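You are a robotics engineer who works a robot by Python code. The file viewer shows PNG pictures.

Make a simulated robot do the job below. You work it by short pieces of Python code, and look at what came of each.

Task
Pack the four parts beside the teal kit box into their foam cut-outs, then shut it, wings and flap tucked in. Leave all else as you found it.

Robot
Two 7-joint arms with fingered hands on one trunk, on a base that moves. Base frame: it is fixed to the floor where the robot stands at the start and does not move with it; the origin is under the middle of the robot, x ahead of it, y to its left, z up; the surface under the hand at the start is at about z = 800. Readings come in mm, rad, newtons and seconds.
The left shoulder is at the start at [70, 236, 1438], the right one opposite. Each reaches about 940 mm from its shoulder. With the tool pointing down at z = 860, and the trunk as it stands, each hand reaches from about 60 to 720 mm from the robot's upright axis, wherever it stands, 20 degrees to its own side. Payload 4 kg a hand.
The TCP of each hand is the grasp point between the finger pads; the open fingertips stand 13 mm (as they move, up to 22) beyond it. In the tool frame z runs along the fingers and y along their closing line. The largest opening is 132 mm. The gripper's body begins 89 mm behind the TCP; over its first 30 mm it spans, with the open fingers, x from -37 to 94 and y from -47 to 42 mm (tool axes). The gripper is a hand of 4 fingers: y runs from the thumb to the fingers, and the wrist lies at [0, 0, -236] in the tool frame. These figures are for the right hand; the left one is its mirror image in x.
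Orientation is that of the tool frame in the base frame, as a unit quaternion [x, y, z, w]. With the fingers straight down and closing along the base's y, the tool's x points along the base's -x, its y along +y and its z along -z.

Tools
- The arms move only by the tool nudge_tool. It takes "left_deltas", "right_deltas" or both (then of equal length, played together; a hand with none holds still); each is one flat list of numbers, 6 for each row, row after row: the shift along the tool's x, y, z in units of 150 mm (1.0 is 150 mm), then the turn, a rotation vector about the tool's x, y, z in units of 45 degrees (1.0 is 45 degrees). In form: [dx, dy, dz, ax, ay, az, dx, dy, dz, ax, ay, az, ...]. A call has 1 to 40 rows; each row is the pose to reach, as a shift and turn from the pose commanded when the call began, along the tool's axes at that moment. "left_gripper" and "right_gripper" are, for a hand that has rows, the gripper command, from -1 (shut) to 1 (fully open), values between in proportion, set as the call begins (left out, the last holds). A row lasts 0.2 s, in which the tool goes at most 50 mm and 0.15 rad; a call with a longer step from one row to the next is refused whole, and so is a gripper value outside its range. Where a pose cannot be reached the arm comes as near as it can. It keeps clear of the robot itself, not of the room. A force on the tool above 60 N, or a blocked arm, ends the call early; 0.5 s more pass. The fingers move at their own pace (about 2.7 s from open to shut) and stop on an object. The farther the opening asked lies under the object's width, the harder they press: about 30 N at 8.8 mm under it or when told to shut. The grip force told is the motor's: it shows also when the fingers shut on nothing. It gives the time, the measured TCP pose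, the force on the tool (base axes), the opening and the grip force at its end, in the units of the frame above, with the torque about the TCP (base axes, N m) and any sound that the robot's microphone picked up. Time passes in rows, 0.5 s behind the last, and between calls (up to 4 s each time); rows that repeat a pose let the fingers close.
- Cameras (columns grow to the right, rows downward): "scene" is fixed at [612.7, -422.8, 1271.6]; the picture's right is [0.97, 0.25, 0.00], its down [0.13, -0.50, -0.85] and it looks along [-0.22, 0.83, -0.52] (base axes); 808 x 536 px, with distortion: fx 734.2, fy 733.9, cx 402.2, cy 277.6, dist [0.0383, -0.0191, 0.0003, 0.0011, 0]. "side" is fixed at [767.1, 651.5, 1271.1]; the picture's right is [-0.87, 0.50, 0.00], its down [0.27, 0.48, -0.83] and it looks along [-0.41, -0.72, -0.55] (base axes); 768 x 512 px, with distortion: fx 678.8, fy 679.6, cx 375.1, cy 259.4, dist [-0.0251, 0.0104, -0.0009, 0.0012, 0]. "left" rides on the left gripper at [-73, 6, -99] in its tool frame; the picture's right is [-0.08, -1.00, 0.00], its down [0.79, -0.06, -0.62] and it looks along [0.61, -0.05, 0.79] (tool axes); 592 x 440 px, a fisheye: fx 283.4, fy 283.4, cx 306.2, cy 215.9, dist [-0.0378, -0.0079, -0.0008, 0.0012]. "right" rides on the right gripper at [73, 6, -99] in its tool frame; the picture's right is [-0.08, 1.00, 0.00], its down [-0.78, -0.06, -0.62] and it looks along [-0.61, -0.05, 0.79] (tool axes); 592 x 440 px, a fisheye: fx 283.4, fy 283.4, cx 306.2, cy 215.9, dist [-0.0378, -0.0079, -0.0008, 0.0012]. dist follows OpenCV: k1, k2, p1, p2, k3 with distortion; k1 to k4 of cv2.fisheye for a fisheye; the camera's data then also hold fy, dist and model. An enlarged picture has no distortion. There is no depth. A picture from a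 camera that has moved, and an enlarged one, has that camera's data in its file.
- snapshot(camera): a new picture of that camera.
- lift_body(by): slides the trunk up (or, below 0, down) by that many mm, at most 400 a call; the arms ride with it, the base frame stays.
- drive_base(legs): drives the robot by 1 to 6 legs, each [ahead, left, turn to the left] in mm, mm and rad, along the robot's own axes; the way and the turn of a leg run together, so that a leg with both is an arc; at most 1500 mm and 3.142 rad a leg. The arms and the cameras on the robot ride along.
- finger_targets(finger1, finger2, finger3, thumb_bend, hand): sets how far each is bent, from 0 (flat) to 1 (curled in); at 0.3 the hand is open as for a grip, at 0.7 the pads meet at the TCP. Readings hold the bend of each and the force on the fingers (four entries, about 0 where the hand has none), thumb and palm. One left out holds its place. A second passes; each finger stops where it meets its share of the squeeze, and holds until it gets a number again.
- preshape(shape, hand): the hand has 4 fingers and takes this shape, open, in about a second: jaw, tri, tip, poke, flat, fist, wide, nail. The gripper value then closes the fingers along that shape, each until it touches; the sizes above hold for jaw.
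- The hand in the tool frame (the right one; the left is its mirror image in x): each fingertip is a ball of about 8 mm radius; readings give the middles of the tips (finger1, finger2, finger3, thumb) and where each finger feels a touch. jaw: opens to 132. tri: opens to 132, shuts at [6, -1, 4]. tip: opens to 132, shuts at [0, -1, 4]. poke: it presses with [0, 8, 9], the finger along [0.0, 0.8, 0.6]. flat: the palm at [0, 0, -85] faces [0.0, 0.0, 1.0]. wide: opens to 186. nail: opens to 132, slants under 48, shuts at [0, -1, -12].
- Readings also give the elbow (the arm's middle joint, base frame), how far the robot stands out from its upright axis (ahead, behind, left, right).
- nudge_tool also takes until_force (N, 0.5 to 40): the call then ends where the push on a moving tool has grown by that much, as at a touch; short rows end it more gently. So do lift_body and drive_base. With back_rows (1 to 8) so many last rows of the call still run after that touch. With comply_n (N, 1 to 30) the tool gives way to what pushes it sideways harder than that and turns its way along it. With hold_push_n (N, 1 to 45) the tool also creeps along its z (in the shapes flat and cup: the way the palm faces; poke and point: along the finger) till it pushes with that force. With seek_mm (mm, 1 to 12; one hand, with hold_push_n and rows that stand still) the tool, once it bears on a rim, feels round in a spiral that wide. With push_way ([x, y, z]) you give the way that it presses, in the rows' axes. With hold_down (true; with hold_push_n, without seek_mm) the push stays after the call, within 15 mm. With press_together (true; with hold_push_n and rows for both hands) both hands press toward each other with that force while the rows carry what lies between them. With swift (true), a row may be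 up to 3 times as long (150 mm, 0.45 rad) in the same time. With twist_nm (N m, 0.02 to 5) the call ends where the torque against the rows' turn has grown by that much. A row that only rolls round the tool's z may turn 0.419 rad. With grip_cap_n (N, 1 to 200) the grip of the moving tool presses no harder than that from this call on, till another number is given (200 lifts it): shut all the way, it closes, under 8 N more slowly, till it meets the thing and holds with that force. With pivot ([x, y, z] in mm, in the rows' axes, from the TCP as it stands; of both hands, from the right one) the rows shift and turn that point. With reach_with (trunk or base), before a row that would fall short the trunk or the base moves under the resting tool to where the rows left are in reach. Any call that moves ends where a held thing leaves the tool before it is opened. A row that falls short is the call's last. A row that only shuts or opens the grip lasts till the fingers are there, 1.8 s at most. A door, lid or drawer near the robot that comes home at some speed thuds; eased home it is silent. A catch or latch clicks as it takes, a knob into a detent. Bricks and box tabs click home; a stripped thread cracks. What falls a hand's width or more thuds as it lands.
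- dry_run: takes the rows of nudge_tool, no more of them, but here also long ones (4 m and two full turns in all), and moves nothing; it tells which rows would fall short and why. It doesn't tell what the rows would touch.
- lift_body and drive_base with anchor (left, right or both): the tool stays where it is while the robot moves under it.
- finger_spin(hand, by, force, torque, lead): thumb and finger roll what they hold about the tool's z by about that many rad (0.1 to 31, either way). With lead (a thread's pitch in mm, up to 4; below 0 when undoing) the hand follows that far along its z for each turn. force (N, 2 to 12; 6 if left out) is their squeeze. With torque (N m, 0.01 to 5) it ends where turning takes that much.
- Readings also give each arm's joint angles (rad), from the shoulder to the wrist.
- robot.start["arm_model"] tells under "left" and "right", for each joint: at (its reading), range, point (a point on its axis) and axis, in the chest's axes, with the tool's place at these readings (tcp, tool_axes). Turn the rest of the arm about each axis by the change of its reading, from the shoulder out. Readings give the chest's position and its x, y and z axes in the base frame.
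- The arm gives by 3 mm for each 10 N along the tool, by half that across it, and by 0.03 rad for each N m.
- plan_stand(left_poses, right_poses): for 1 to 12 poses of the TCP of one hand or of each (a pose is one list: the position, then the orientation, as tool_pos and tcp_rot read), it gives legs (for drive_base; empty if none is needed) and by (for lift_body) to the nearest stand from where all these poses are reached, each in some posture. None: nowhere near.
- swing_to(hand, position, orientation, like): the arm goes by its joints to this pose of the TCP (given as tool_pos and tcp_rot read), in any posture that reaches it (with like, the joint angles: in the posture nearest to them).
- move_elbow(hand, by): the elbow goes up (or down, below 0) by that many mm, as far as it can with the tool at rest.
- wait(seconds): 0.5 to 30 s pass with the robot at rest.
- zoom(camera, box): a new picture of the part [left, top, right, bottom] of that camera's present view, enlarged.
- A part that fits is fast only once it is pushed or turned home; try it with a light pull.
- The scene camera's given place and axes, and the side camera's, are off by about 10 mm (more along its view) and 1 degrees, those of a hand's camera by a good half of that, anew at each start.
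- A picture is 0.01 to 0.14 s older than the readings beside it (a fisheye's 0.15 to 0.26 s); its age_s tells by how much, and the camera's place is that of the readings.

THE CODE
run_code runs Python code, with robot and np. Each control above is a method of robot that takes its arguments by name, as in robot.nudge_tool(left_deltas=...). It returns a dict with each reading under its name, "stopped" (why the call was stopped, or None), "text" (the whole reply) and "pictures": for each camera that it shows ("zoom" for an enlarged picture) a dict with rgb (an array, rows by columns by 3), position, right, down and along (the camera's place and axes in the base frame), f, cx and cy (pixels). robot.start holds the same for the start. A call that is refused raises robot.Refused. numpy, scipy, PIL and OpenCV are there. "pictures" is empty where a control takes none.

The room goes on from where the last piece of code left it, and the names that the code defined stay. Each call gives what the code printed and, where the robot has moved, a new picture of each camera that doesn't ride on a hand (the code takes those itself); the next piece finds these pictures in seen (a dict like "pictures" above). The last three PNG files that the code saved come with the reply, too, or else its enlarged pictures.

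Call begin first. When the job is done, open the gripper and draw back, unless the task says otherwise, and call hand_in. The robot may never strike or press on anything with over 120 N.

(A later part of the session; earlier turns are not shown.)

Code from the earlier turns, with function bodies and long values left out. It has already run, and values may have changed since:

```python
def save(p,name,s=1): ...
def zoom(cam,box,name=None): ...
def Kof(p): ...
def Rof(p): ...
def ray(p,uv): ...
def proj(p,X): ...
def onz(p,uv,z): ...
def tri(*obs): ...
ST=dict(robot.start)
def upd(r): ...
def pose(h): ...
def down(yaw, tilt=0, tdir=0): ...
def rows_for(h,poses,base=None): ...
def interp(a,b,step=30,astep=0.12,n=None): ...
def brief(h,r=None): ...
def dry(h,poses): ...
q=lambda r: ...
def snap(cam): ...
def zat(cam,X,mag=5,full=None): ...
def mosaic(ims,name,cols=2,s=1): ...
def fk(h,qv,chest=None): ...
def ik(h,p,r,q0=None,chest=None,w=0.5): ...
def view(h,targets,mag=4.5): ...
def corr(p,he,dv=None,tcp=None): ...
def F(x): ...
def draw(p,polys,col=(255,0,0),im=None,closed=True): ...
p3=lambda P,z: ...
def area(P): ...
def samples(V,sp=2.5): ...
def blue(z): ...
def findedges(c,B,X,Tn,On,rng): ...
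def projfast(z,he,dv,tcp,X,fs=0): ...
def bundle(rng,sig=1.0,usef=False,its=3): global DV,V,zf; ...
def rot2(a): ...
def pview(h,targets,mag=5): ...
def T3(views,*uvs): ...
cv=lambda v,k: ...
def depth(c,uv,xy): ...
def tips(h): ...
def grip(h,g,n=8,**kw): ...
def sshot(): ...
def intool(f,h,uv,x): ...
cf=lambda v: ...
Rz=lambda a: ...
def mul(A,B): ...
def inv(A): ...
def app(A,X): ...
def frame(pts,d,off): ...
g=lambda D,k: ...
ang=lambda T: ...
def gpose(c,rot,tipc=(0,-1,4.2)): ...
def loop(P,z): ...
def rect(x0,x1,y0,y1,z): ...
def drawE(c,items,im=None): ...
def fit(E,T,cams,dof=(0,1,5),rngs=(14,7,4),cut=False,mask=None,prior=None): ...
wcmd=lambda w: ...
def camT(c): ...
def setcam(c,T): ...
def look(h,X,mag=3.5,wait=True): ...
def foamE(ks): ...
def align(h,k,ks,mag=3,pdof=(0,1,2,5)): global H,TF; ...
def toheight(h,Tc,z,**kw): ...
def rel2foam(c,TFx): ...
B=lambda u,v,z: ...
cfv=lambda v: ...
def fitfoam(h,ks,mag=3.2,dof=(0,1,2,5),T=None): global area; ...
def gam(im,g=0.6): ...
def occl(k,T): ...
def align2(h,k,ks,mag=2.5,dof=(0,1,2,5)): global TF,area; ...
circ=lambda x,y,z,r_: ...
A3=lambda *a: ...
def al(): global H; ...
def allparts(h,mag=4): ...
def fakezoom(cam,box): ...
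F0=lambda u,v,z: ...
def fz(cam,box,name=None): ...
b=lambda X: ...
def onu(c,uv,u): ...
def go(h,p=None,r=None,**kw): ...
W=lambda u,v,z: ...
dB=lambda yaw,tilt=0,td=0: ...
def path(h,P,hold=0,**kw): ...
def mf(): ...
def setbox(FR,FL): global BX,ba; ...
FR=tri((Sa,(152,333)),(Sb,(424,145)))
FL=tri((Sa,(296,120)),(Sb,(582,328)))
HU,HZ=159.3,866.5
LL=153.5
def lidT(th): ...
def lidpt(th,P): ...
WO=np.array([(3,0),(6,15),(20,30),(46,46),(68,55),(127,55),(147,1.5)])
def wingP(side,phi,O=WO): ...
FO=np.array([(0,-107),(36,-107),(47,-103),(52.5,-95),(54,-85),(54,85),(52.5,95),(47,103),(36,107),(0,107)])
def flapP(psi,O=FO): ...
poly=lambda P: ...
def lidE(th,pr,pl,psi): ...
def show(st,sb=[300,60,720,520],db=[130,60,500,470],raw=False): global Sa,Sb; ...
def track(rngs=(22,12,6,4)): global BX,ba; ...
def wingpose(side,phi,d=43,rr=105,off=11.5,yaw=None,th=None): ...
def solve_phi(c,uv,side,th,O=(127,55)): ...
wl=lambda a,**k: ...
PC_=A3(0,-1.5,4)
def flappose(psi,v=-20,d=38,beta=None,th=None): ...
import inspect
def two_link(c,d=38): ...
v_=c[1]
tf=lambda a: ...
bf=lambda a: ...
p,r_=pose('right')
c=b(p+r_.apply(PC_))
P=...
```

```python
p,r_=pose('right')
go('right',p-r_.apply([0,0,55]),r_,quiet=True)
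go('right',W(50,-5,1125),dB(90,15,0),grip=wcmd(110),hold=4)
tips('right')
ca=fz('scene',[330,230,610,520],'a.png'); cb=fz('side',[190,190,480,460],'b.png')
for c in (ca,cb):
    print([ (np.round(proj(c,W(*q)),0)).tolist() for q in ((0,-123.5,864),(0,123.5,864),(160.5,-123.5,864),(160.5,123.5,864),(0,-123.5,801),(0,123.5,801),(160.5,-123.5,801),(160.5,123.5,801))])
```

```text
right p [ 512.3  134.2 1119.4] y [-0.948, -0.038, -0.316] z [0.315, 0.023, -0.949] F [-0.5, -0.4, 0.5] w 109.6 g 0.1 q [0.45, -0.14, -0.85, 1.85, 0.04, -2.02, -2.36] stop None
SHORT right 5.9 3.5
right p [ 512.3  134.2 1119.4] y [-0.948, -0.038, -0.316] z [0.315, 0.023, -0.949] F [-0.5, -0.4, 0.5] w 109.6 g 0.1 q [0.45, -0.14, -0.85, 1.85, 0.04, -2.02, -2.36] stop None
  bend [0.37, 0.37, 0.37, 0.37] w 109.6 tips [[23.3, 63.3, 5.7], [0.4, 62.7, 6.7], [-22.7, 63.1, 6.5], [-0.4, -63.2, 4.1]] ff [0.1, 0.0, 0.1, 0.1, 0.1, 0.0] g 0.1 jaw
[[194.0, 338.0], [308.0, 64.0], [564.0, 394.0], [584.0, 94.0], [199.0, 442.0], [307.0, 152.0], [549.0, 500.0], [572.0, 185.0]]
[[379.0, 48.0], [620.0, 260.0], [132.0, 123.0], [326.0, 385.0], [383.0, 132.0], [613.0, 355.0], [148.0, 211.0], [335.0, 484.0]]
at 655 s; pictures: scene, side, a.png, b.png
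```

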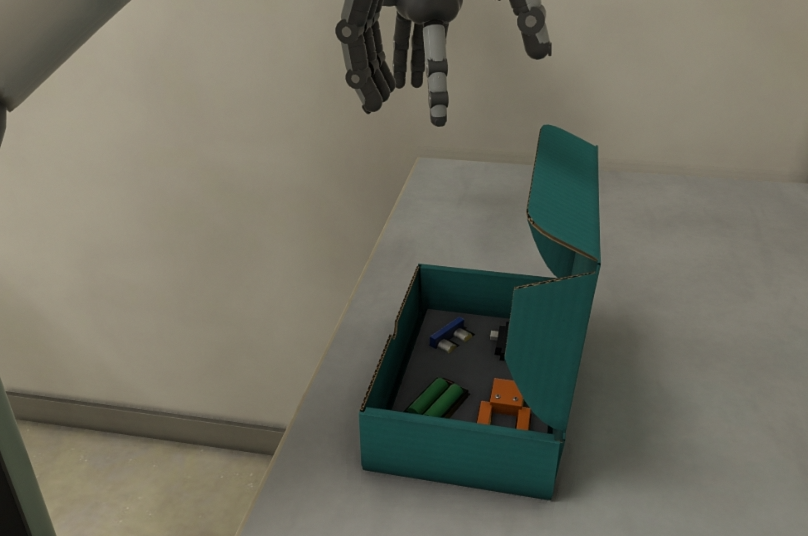

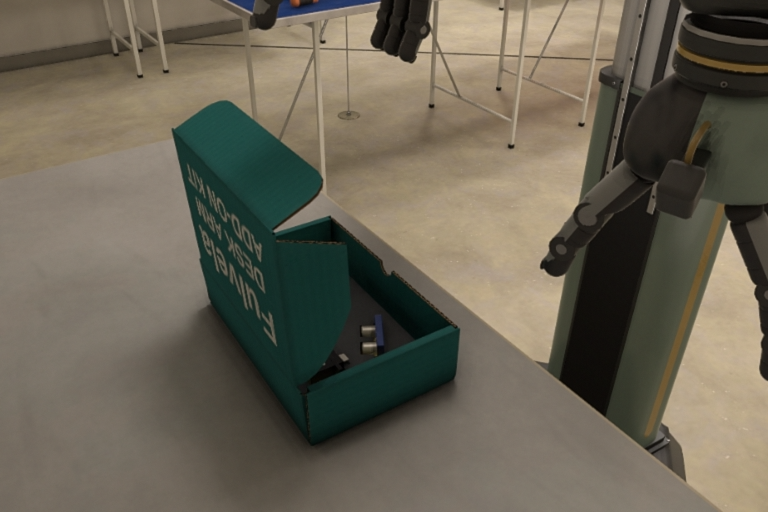

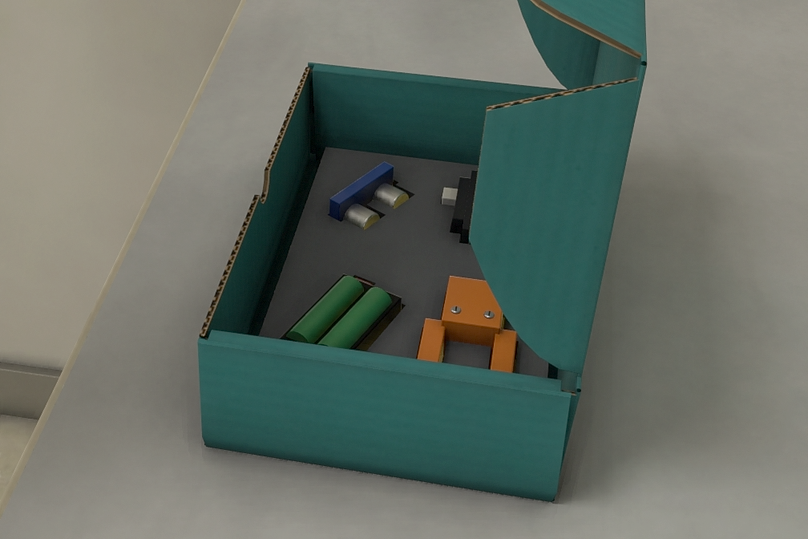

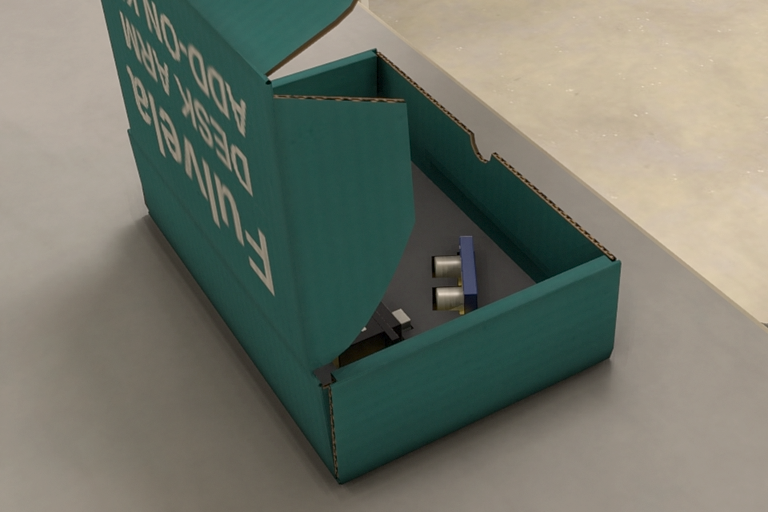

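```python
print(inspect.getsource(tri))
FR=tri([(ca,(199,339)),(cb,(376,49))]); FL=tri([(ca,(309,64)),(cb,(621,261))]); print(FR,FL)
FR=np.array(FR[0] if isinstance(FR,tuple) else FR); FL=np.array(FL[0] if isinstance(FL,tuple) else FL)
print(onz(ca,(199,339),864),onz(cb,(376,49),864),onz(ca,(309,64),864),onz(cb,(621,261),864))
setbox(FR,FL)
print(ST['right_elbow'])
r=upd(robot.move_elbow(hand='right',by=250)); brief('right'); print(ST['right_elbow'])
show((95,85,82,76))
```

```text
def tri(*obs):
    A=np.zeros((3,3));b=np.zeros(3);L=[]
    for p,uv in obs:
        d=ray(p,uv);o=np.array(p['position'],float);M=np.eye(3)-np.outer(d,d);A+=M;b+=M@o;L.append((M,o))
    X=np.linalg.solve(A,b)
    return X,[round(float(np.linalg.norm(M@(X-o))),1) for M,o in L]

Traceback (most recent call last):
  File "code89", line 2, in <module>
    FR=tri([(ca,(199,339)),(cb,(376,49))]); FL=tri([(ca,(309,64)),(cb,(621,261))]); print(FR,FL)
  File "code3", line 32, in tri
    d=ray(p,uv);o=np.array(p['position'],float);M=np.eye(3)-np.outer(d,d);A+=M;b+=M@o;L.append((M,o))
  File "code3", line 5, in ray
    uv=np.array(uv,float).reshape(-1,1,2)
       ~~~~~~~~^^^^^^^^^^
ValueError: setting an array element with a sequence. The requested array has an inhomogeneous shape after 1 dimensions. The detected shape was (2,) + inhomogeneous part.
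at 655 s; pictures: none, as the robot has not moved
```

```python
FR,e1=tri((ca,(199,339)),(cb,(376,49))); FL,e2=tri((ca,(309,64)),(cb,(621,261))); print(FR,e1,FL,e2)
print(onz(ca,(199,339),864),onz(cb,(376,49),864),onz(ca,(309,64),864),onz(cb,(621,261),864))
setbox(FR,FL)
print(ST['right_elbow'])
r=upd(robot.move_elbow(hand='right',by=250)); brief('right'); print(ST['right_elbow'])
show((95,85,82,76))
```

```text
[467.8  15.4 864. ] [0.1, 0.1] [456.5 262.5 863.9] [0.3, 0.3]
[467.9  15.3 864. ] [467.6  15.4 864. ] [456.8 262.  864. ] [456.2 262.5 864. ]
BX [462.1 139.    0. ] 2.62 centre moved [-4.8 -1.7  0. ]
[265.2, -123.3, 1150.3]
right p [ 512.6  134.7 1119.3] y [-0.947, -0.037, -0.318] z [0.318, 0.018, -0.948] F [-0.3, 0.0, 0.2] w 109.6 g 0.1 q [0.45, -0.14, -0.85, 1.85, 0.04, -2.02, -2.36] stop None
[268.9, -123.7, 1148.2]
at 655 s; pictures: scene, side, a.png, b.png
```

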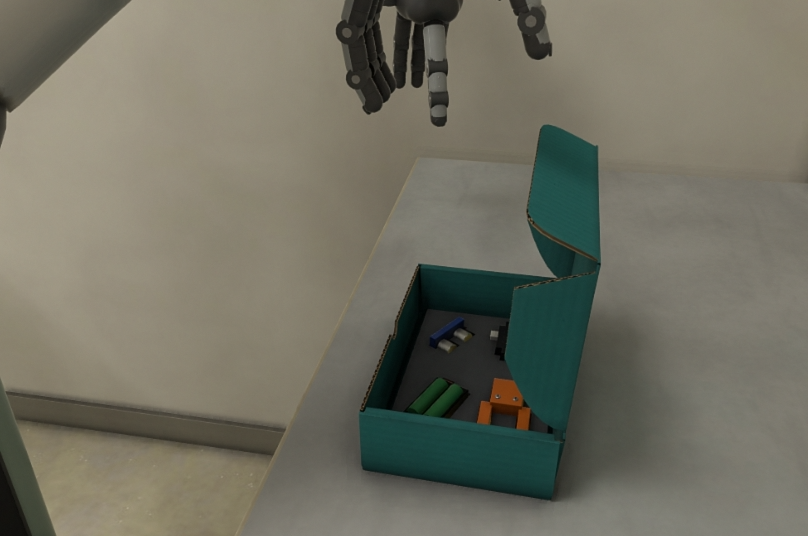

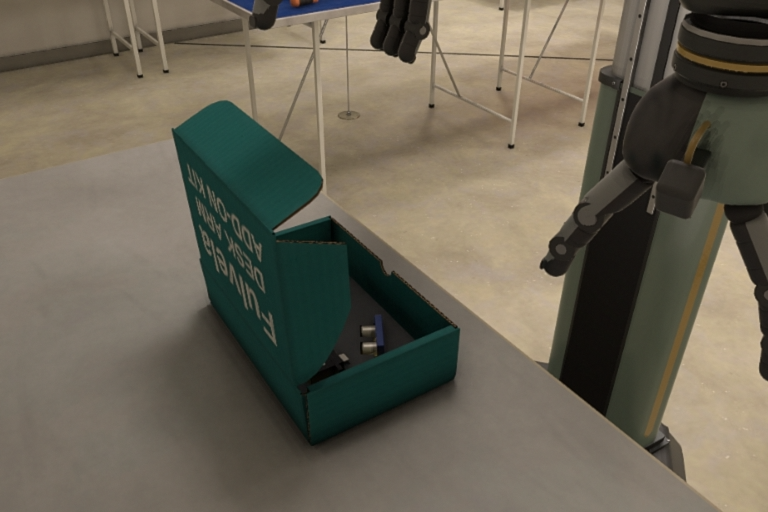

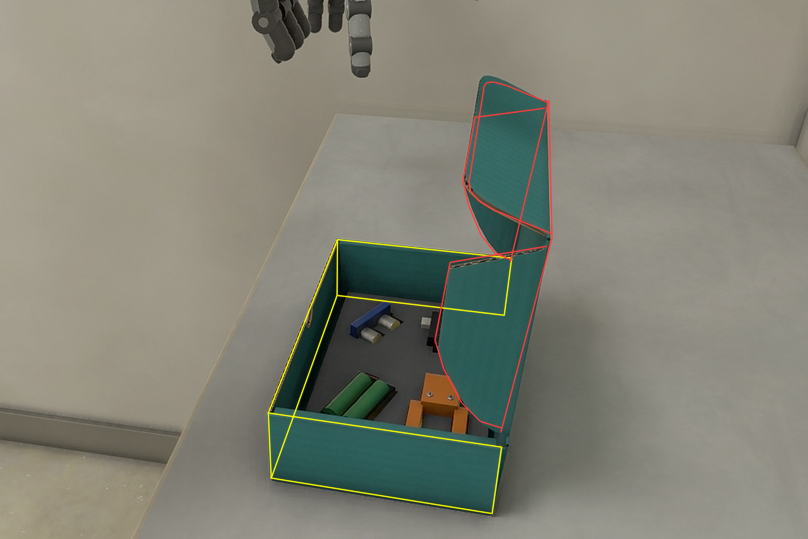

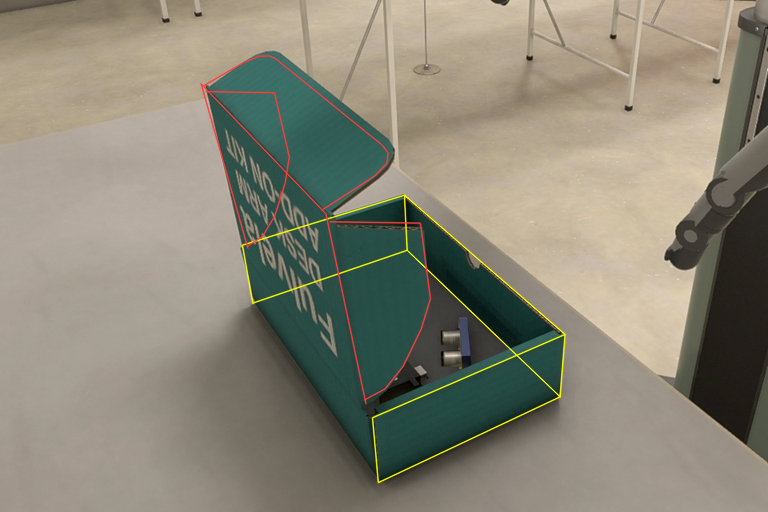

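```python
tg=(W(50,-60,1110),dB(90,45,0))
go('right',*tg); print(ST['right_elbow'])
r=upd(robot.move_elbow(hand='right',by=300)); brief('right'); print(ST['right_elbow']); print(r['text'][:200])
```

```text
right p [ 514.9   80.8 1110.4] y [-0.701, -0.032, -0.712] z [0.711, 0.038, -0.702] F [0.7, 0.3, 0.3] w 109.6 g 0.1 q [0.7, 0.33, -1.33, 2.12, -0.08, -1.75, -1.76] stop None
[322.6, -276.9, 1191.8]
right p [ 514.4   81.9 1110. ] y [-0.703, -0.033, -0.711] z [0.71, 0.038, -0.703] F [-0.5, 0.5, -0.1] w 109.6 g 0.0 q [1.3, 0.13, -2.14, 2.03, 1.44, -1.91, -2.42] stop None
[428.6, -210.0, 1340.0]
clock: 658.4
left_tool_pos: [425.0, 434.7, 999.3]
left_tcp_rot: [-0.201, 0.98, -0.001, -0.003]
left_force: [0.3, -0.3, 0.0]
left_ft_torque: [0.03, -0.01, 0.02]
left_width: 131.9
left_grip_force: 0.0
l
at 658 s; pictures: scene, side
```

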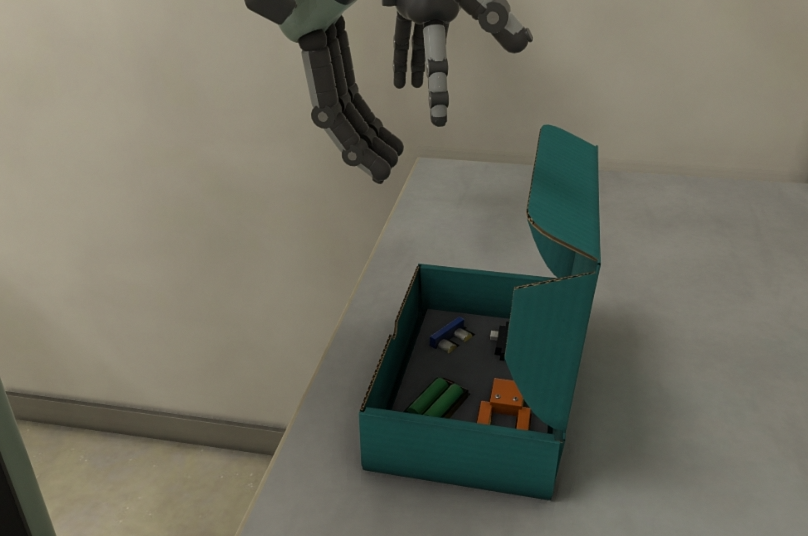

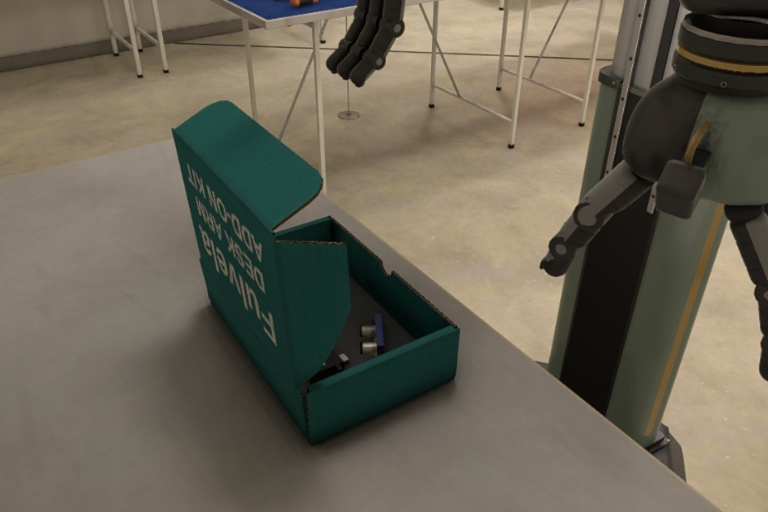

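```python
q0=np.array(ST['right_joint angles'])
for tgt in ((W(90,-60,1140),dB(90,20,0)),(W(70,-60,1130),dB(90,35,0)),(W(110,-20,1130),dB(90,10,0))):
    q1,e,pts=ik('right',*tgt,q0=[1.6,-0.1,-2.1,1.6,-1.2,-0.4,0.0]); print(q1.round(2),round(e,1),pts[3].round(0))
    for s in np.linspace(0,1,7):
        p,r_,pts=fk('right',q0+(q1-q0)*s)
        T=np.array([b(p+r_.apply(t)) for t in ([23,72,13],[-23,72,13],[0,-72,13],[94,0,-99])])
        print('  ',b(p).round(0),'low',T[:,2].min().round(0),T[T[:,2].argmin()].round(0),'elbow',pts[3].round(0))
```

```text
[ 1.8  0.1 -1.9  1.8 -1.3 -0.2  0.1] 0.0 [ 441. -190. 1519.]
   [  47.  -59. 1113.] low 1053.0 [   6.  -82. 1053.] elbow [ 429. -210. 1340.]
   [ 105.    6. 1191.] low 1118.0 [  90.  -12. 1118.] elbow [ 438. -206. 1369.]
   [ 117.   82. 1231.] low 1156.0 [ 118.   69. 1156.] elbow [ 444. -203. 1399.]
   [ 108.  132. 1220.] low 1144.0 [ 106.  119. 1144.] elbow [ 447. -200. 1429.]
   [  99.  126. 1174.] low 1103.0 [  81.  103. 1103.] elbow [ 448. -196. 1459.]
   [  97.   56. 1135.] low 1079.0 [  56.   24. 1079.] elbow [ 446. -193. 1489.]
   [  90.  -60. 1140.] low 1103.0 [  27.  -37. 1103.] elbow [ 441. -190. 1519.]
[ 1.8 -0.  -2.   2.  -1.3 -0.5  0.4] 0.0 [ 440. -162. 1518.]
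   [  47.  -59. 1113.] low 1053.0 [   6.  -82. 1053.] elbow [ 429. -210. 1340.]
   [  85.    5. 1180.] low 1108.0 [  67.  -13. 1108.] elbow [ 438. -202. 1369.]
   [  83.   77. 1214.] low 1138.0 [  78.   65. 1138.] elbow [ 444. -194. 1398.]
   [  62.  123. 1201.] low 1125.0 [  54.  113. 1125.] elbow [ 447. -186. 1428.]
   [  45.  118. 1158.] low 1086.0 [  25.   99. 1086.] elbow [ 447. -178. 1458.]
   [  50.   51. 1121.] low 1060.0 [  13.   25. 1060.] elbow [ 445. -170. 1488.]
   [  70.  -60. 1130.] low 1078.0 [  18.  -37. 1078.] elbow [ 440. -162. 1518.]
[ 1.8 -0.1 -1.9  1.4 -1.3  0.1 -0.1] 0.0 [ 440. -143. 1502.]
   [  47.  -59. 1113.] low 1053.0 [   6.  -82. 1053.] elbow [ 429. -210. 1340.]
   [ 118.   17. 1193.] low 1120.0 [ 107.   -4. 1120.] elbow [ 437. -198. 1366.]
   [ 141.  104. 1231.] low 1156.0 [ 147.   87. 1156.] elbow [ 443. -187. 1393.]
   [ 143.  160. 1211.] low 1137.0 [ 147.  141. 1137.] elbow [ 446. -176. 1420.]
   [ 144.  155. 1159.] low 1090.0 [ 130.  126. 1090.] elbow [ 447. -165. 1447.]
   [ 139.   85. 1120.] low 1068.0 [  97.   48. 1068.] elbow [ 445. -154. 1475.]
   [ 110.  -20. 1130.] low 1105.0 [  41.  -43. 1105.] elbow [ 440. -143. 1502.]
at 658 s; pictures: none, as the robot has not moved
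```

```python
go('right',W(50,-140,1150),dB(90,45,0)); print(ST['right_elbow'])
q0=np.array(ST['right_joint angles'])
tgt=(W(70,-140,1170),dB(90,35,0))
q1,e,pts=ik('right',*tgt,q0=[1.7,0.1,-2.0,2.0,-1.25,-0.5,0.4]); print(q1.round(2),round(e,1),pts[3].round(0))
low=1e9
for s in np.linspace(0,1,9):
    p,r_,pts=fk('right',q0+(q1-q0)*s)
    T=np.array([b(p+r_.apply(t)) for t in ([23,72,13],[-23,72,13],[0,-72,13],[94,0,-99])]); low=min(low,T[:,2].min())
    print('  ',b(p).round(0),'low',T[:,2].min().round(0),'elbow',pts[3].round(0))
if q0[4]>0 and low>1080:
    r=upd(robot.swing_to(hand='right',position=tgt[0].tolist(),orientation=tgt[1].as_quat().tolist(),like=q1.tolist())); brief('right'); print(ST['right_elbow'])
```

```text
right p [ 519.2    1.7 1149.1] y [-0.711, -0.032, -0.703] z [0.702, 0.027, -0.712] F [-0.3, 0.1, 0.4] w 109.6 g 0.1 q [1.22, 0.46, -1.94, 2.29, 1.16, -1.84, -2.4] stop None
[401.9, -323.4, 1327.6]
[ 1.9  0.2 -1.9  2.2 -1.3 -0.5  0.3] 0.0 [ 428. -251. 1550.]
   [  47. -142. 1151.] low 1091.0 elbow [ 400. -324. 1328.]
   [  79.  -94. 1201.] low 1132.0 elbow [ 412. -315. 1353.]
   [  87.  -40. 1236.] low 1162.0 elbow [ 422. -306. 1379.]
   [  78.    9. 1248.] low 1172.0 elbow [ 430. -297. 1407.]
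   [  61.   38. 1235.] low 1160.0 elbow [ 435. -288. 1435.]
   [  48.   39. 1206.] low 1133.0 elbow [ 437. -279. 1463.]
   [  46.    7. 1174.] low 1108.0 elbow [ 437. -269. 1492.]
   [  55.  -56. 1158.] low 1100.0 elbow [ 434. -260. 1521.]
   [  70. -140. 1170.] low 1118.0 elbow [ 428. -251. 1550.]
right p [ 537.7    2.2 1169.5] y [-0.82, -0.035, -0.571] z [0.57, 0.024, -0.821] F [-0.1, 0.6, -0.3] w 109.6 g 0.1 q [1.98, 0.22, -2.0, 2.19, -1.26, -0.45, 0.34] stop None
[418.5, -240.1, 1570.2]
at 663 s; pictures: scene, side
```

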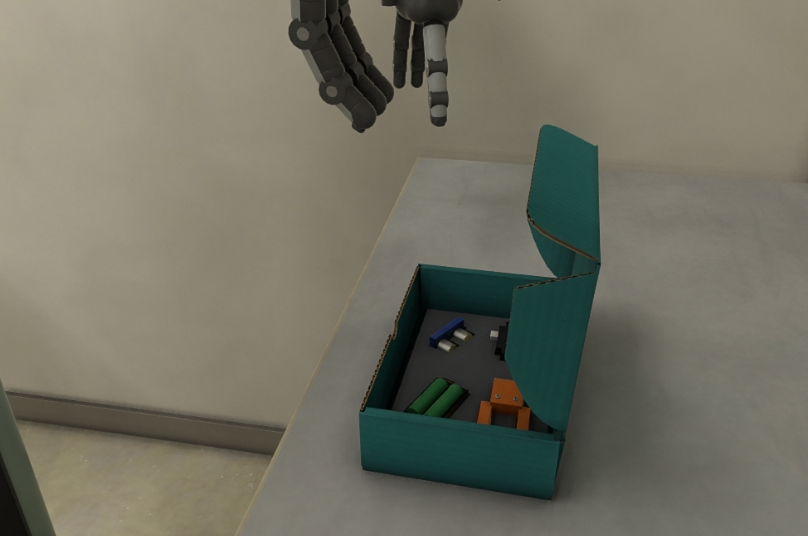

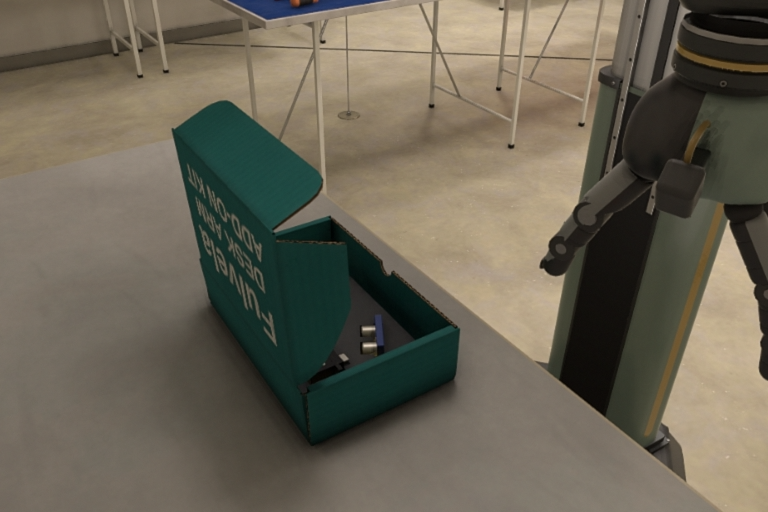

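```python
def ftips(h):
    T=np.array(ST[h+'_fingertips']); return T[:3].mean(0),T[3]
TT=np.array([0,-63.3,4.0])
def thumbpose(th,s,g,v=0,off=9.5,T=None):
    T=TT if T is None else T; r=dB(90,g,0); return W(*lidpt(th,(s,v,-off))[0])-r.apply(T),r
sf=lambda t: float(np.interp(t,[28,100],[118,140])); gf=lambda t: float(np.interp(t,[28,100],[20,-2]))
p0,r0=thumbpose(99,140,-2)
go('right',p0+[0,0,95],r0)
dry('right',[(p0,r0)]+[thumbpose(t,sf(t),gf(t)) for t in range(96,27,-4)])
go('right',p0,r0,step=15,until_force=3); tips('right')
P=[thumbpose(t,sf(t),gf(t)) for t in np.arange(97,59.9,-1.85)]
r=path('right',P,hold=1,until_force=6); brief('right'); print(mf())
show((60,85,82,76))
```

```text
right p [ 589.8  144.7 1105.8] y [-0.998, -0.048, 0.04] z [-0.039, -0.004, -0.999] F [1.2, 0.1, -0.7] w 109.6 g 0.1 q [1.74, -0.25, -2.02, 1.0, -1.24, 0.44, -0.34] stop None
every row is in reach
right fingertips at the last pose, as now bent (base frame): [[406.0, 114.0, 884.0], [407.0, 137.0, 883.0], [405.0, 160.0, 883.0], [524.0, 142.0, 929.0]]
right p [ 589.8  145.3 1008.9] y [-0.998, -0.048, 0.031] z [-0.031, -0.004, -1.0] F [-0.3, 0.4, -0.4] w 109.6 g 0.1 q [1.56, -0.3, -2.13, 0.86, -1.13, 0.36, -0.37] stop None
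  bend [0.37, 0.37, 0.37, 0.37] w 109.6 tips [[23.1, 63.2, 4.5], [0.4, 62.7, 6.7], [-22.7, 63.1, 6.5], [-0.4, -63.2, 4.1]] ff [0.0, 0.0, 0.0, 0.0, 0.0, 0.0] g 0.1 jaw
right p [502.6 140.8 974.3] y [-0.983, -0.039, -0.18] z [0.18, 0.006, -0.984] F [1.5, 0.6, 2.8] w 111.1 g 0.0 q [1.53, -0.17, -2.08, 1.45, -1.07, -0.17, 0.02] stop None
{'left': [-0.01, 0.06, 0.16], 'right': [1.43, 0.29, 1.33]}
at 676 s; pictures: scene, side, a.png, b.png
```

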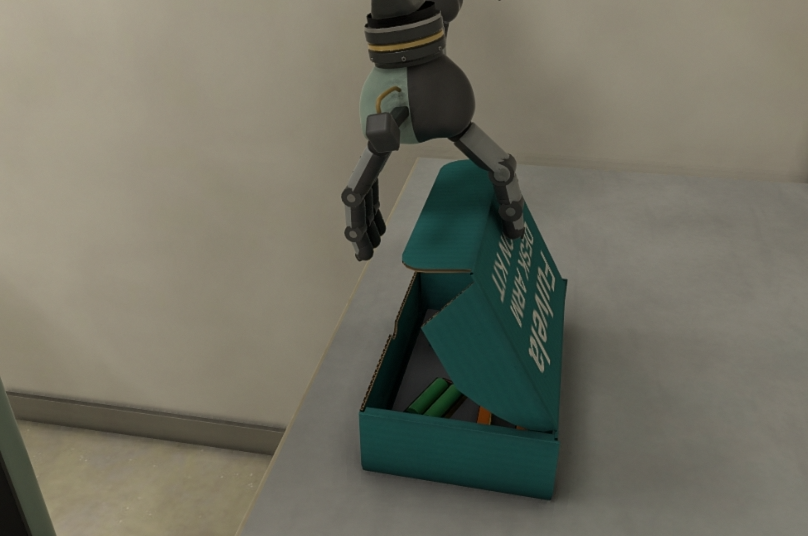

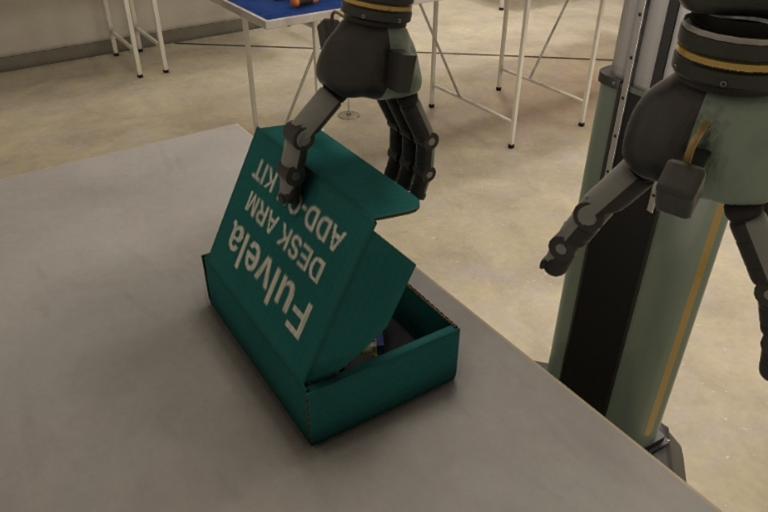

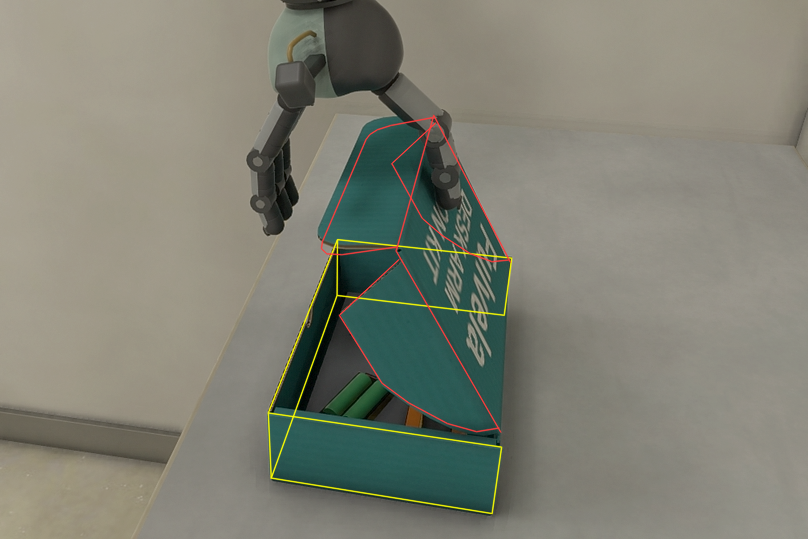

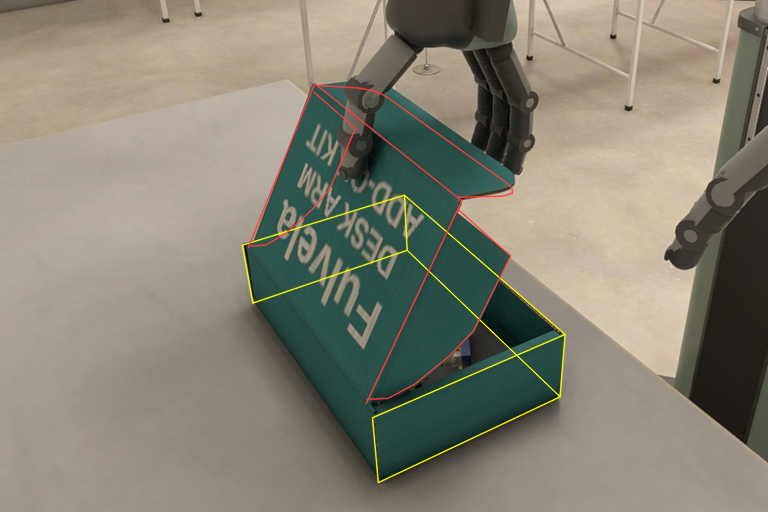

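```python
P=[thumbpose(t,sf(t),gf(t)) for t in np.arange(59,43.9,-1.5)]
r=path('right',P,hold=1,until_force=4); brief('right'); print(mf())
show((44,85,82,71),sb=[350,270,590,480],db=[280,230,480,440],raw=True)
```

```text
right p [478.3 140.7 946.4] y [-0.962, -0.044, -0.268] z [0.267, 0.022, -0.963] F [-0.1, 0.6, 1.8] w 110.7 g 0.1 q [1.47, -0.17, -2.1, 1.53, -1.08, -0.36, 0.1] stop None
{'left': [0.13, 0.13, 0.32], 'right': [0.42, 0.07, 1.93]}
at 680 s; pictures: scene, side, a.png, b.png
```

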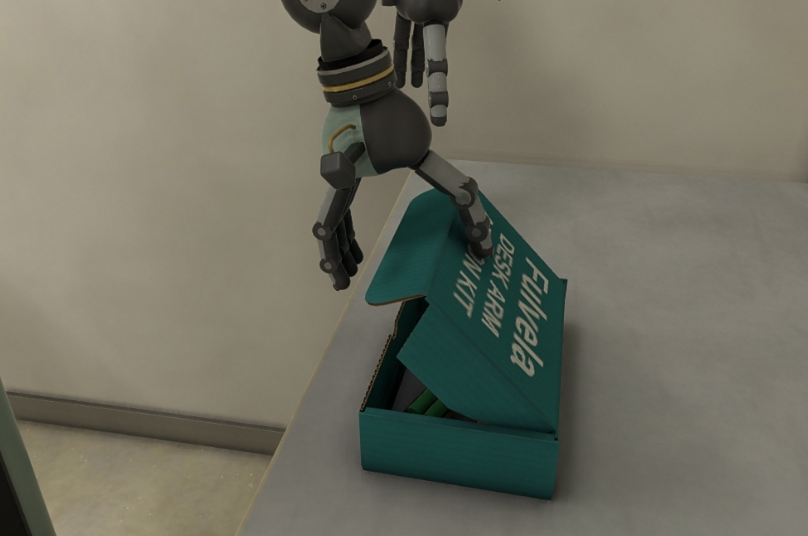

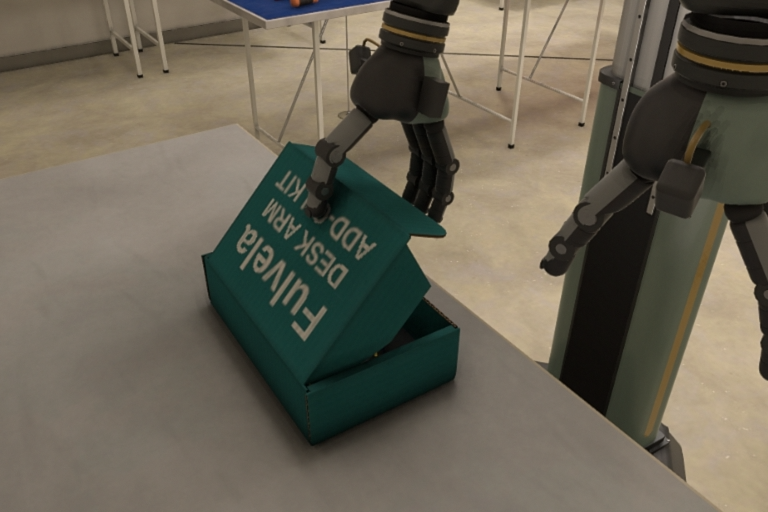

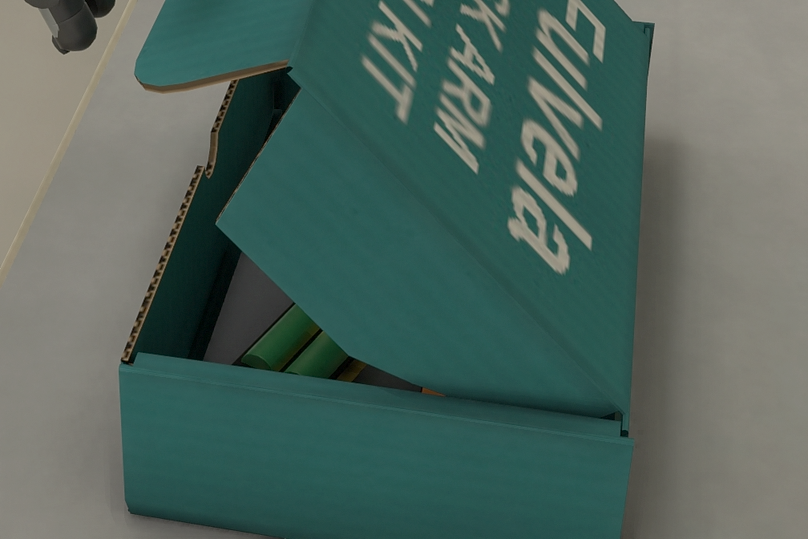

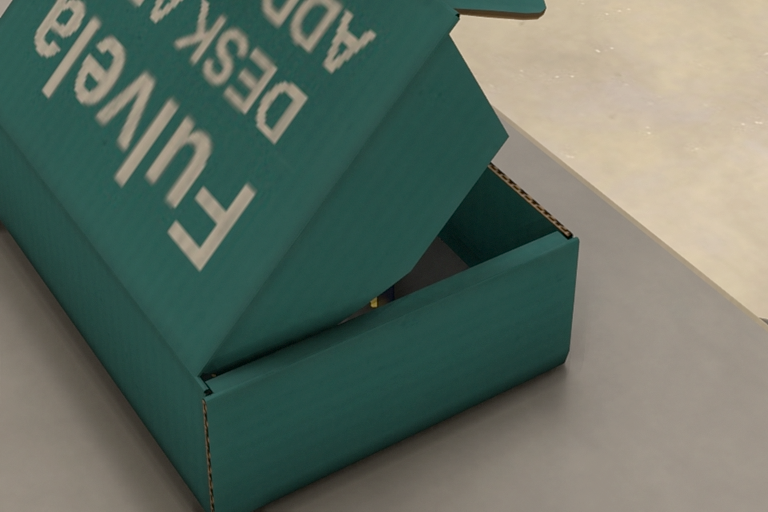

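```python
for a0,a1 in((43,36),(35,28)):
    P=[thumbpose(t,sf(t),gf(t)) for t in np.arange(a0,a1-.1,-1.)]
    r=path('right',P,hold=1,until_force=3.5); brief('right'); print(mf())
    if r['stopped']: break
show((28,85,82,71),sb=[330,270,590,490],db=[280,230,490,440],raw=True)
```

```text
right p [468.1 137.6 931.2] y [-0.951, -0.052, -0.304] z [0.304, 0.008, -0.952] F [-0.1, 0.4, 2.0] w 110.6 g 0.1 q [1.39, -0.18, -2.09, 1.52, -1.12, -0.47, 0.1] stop None
{'left': [-0.06, -0.19, -0.01], 'right': [0.56, -0.48, 2.23]}
right p [459.5 139.1 912.1] y [-0.938, -0.037, -0.344] z [0.344, 0.017, -0.939] F [0.2, 0.5, 2.8] w 110.9 g 0.1 q [1.35, -0.19, -2.13, 1.52, -1.09, -0.55, 0.13] stop None
{'left': [-0.14, 0.01, 0.04], 'right': [0.3, 0.67, 1.98]}
at 687 s; pictures: scene, side, a.png, b.png
```

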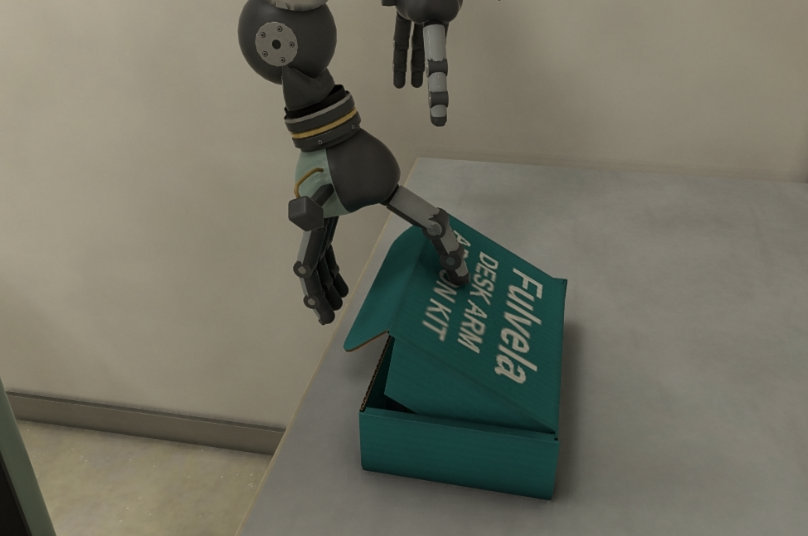

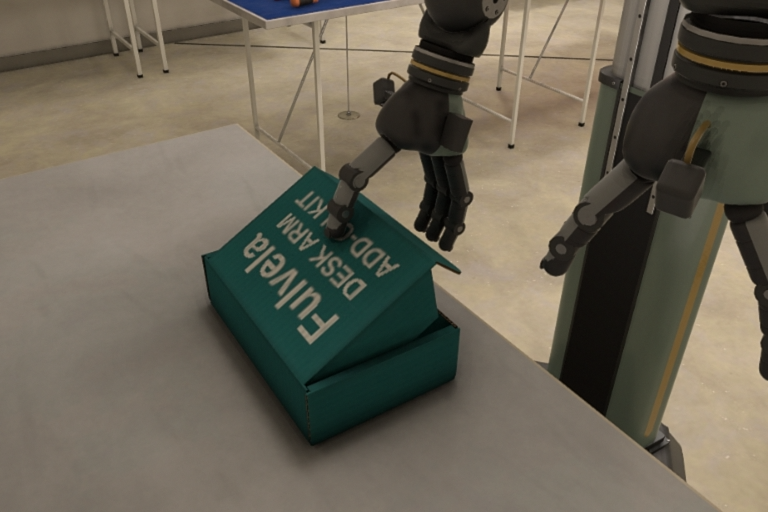

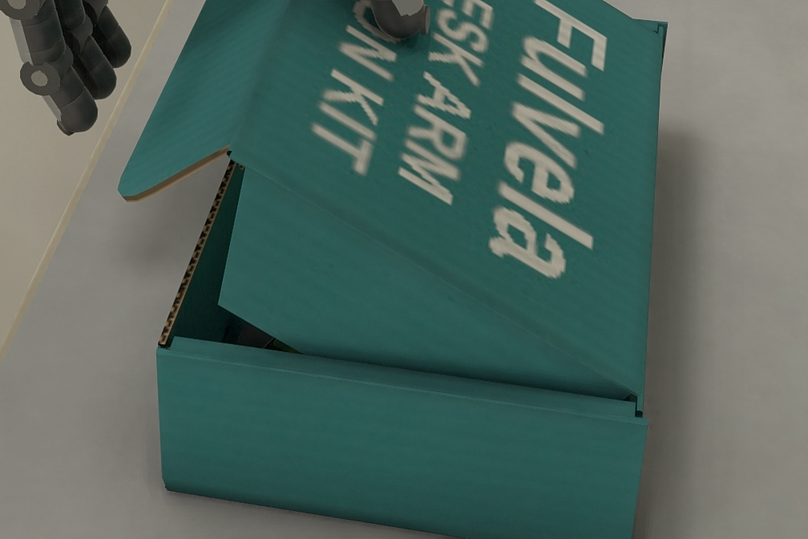

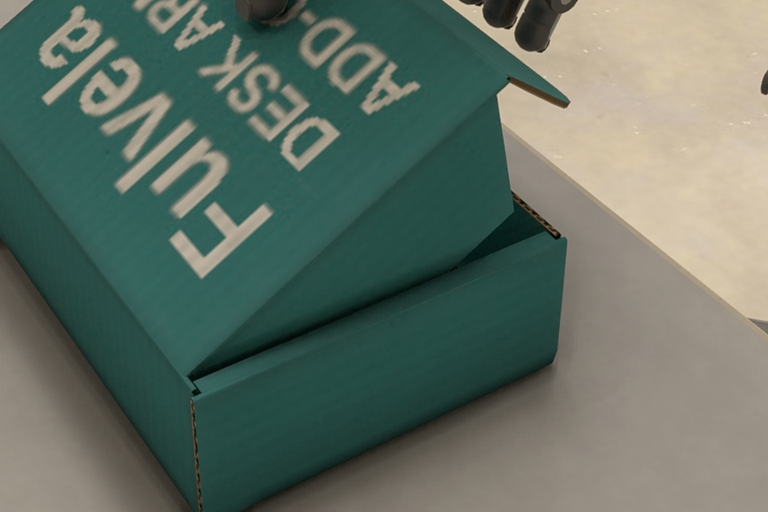

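```python
rl=dB(-8.7)
Pl=[(W(200,280,1000),rl),(W(200,30,960),rl),(W(196,30,846),rl),(W(184,30,846),rl)]
dry('left',Pl)
go('left',*Pl[0]); print(ST['left_elbow'])
go('left',*Pl[1],step=25); print(ST['left_elbow'])
go('left',*Pl[2],step=15,until_force=4); brief('right'); print(mf())
show((28,87,87,71),sb=[300,150,700,520],db=[100,100,520,460])
```

```text
every row is in reach
left fingertips at the last pose, as now bent (base frame): [[676.0, 250.0, 842.0], [653.0, 252.0, 841.0], [630.0, 254.0, 842.0], [637.0, 103.0, 843.0]]
left p [ 648.7  429.2 1001.6] y [0.11, 0.994, -0.004] z [-0.0, -0.004, -1.0] F [0.4, 0.9, 0.3] w 131.9 g 0.0 q [1.6, 0.69, -2.1, 1.12, -1.1, 0.24, -2.77] stop None
[386.2, 474.7, 1430.8]
left p [661.4 178.5 960.7] y [0.102, 0.995, 0.002] z [0.0, 0.002, -1.0] F [0.0, 1.1, 0.0] w 131.9 g 0.1 q [1.47, 0.22, -2.0, 1.0, -1.13, 0.15, -2.41] stop None
[442.5, 324.0, 1389.4]
left p [658.4 177.6 843.7] y [0.102, 0.995, 0.0] z [0.002, -0.0, -1.0] F [0.0, -0.8, 0.2] w 131.9 g 0.0 q [1.23, 0.03, -2.13, 0.58, -0.96, 0.25, -2.52] stop None
right p [461.7 140.3 911.6] y [-0.939, -0.037, -0.341] z [0.341, 0.017, -0.94] F [0.3, -0.3, 1.2] w 110.8 g 0.1 q [1.36, -0.19, -2.11, 1.53, -1.11, -0.54, 0.14] stop None
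{'left': [0.1, -0.01, -0.03], 'right': [0.85, 0.01, 0.8]}
at 700 s; pictures: scene, side, a.png, b.png
```

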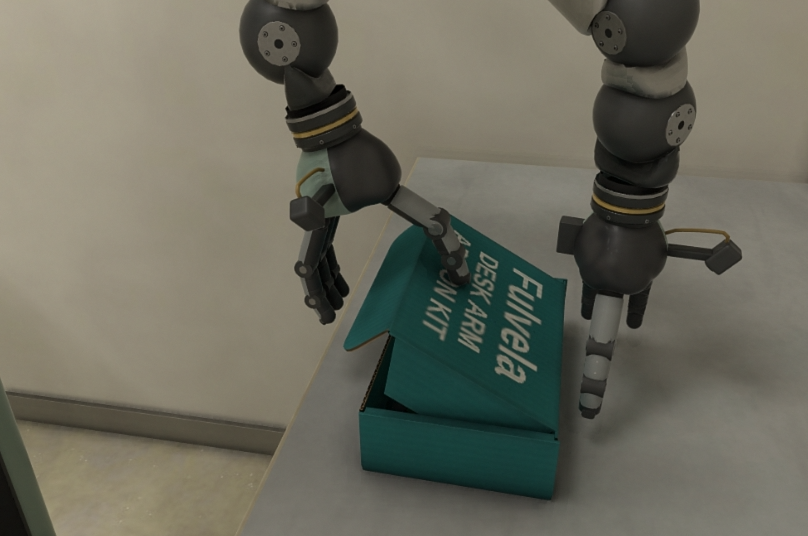

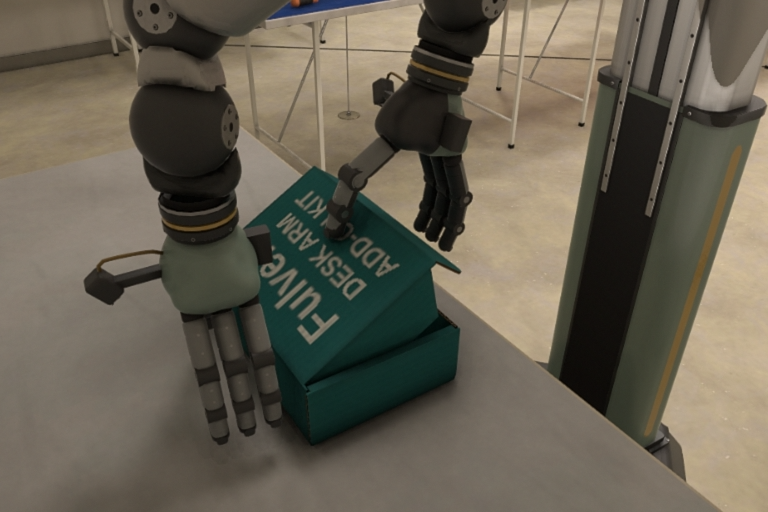

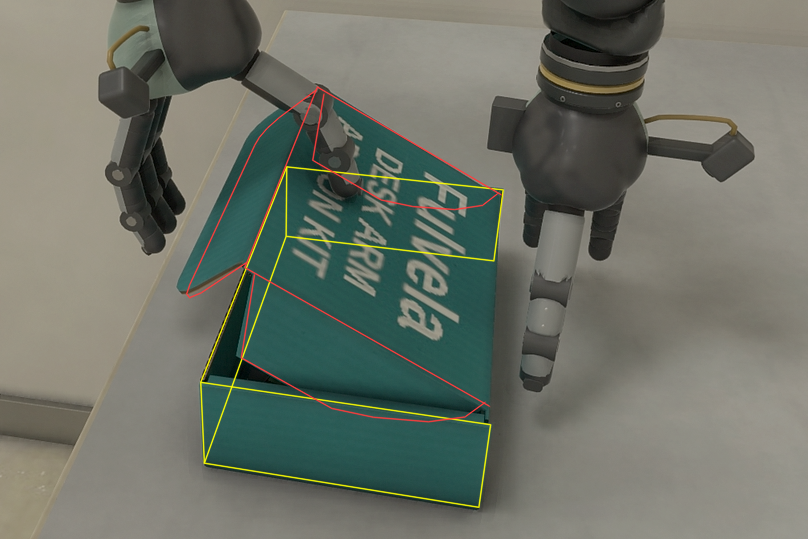

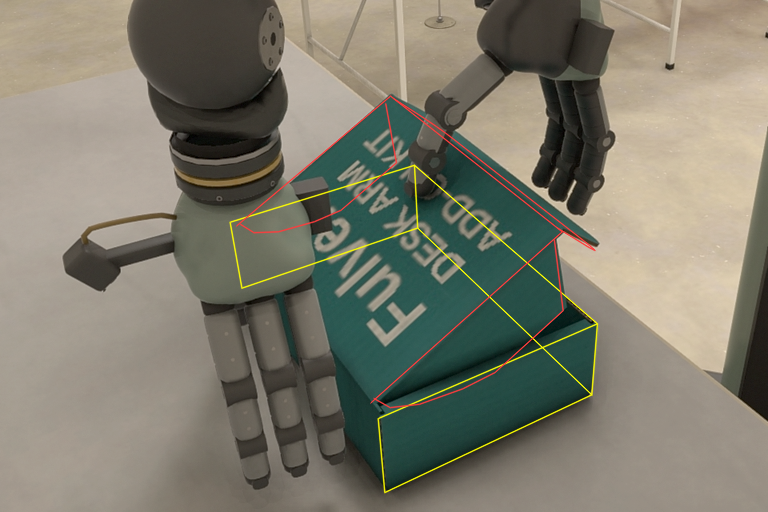

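```python
go('left',W(184.5,30,842),rl,step=4,until_force=2.5)
# raise the fingers about the thumb
P=[thumbpose(28,s,g) for s,g in zip(np.linspace(120,134,8),np.linspace(18.5,8,8))]
r=path('right',P,hold=1,until_force=6); brief('right')
P=[thumbpose(28,134,8,T=np.array([0,y,4.2])) for y in np.linspace(-63.3,-29.9,8)[1:]]
r=path('right',P,hold=2,right_gripper=wcmd(40)); brief('right'); tips('right'); print(mf())
def tipsB(h):
    p,r_=pose(h); return np.array([b(p+r_.apply(t)) for t in ST[h+'_fingertips']]).round(1)
print(tipsB('right')); print(tipsB('left'))
show((28,87,87,67),sb=[300,150,700,520],db=[200,100,520,460])
```

```text
left p [644.  178.4 842.1] y [0.112, 0.994, 0.0] z [0.0, 0.0, -1.0] F [-0.2, -0.2, -0.4] w 131.9 g 0.0 q [1.25, 0.1, -2.1, 0.72, -0.96, 0.17, -2.49] stop None
right p [443.1 136.2 932.8] y [-0.989, -0.051, -0.14] z [0.14, 0.005, -0.99] F [0.4, 1.1, 0.4] w 110.4 g 0.0 q [1.4, -0.14, -2.01, 1.53, -1.16, -0.3, 0.06] stop None
right p [476.  140.  938.9] y [-0.989, -0.049, -0.14] z [0.14, 0.005, -0.99] F [-3.0, -0.9, 2.7] w 29.8 g 9.9 q [1.41, -0.14, -2.0, 1.44, -1.14, -0.24, -0.03] stop None
  bend [0.68, 0.69, 0.69, 0.58] w 29.8 tips [[22.7, 11.7, 3.4], [0.9, 11.8, 2.5], [-23.7, 12.2, 2.6], [0.9, -24.1, 0.6]] ff [2.5, 0.4, 1.4, 0.0, 1.7, 0.0] g 9.9 jaw
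{'left': [0.1, -0.24, 0.12], 'right': [-0.78, 0.11, 1.1]}
[[ -9.8 -23.7 929.5]
 [ -9.6  -0.7 929.7]
 [ -9.1  23.1 929.7]
 [ 47.5  -0.5 938.5]]
[[218.8  99.  836.9]
 [195.6 103.4 836.3]
 [173.4 106.7 837.9]
 [171.9 -44.7 838.5]]
at 707 s; pictures: scene, side, a.png, b.png
```

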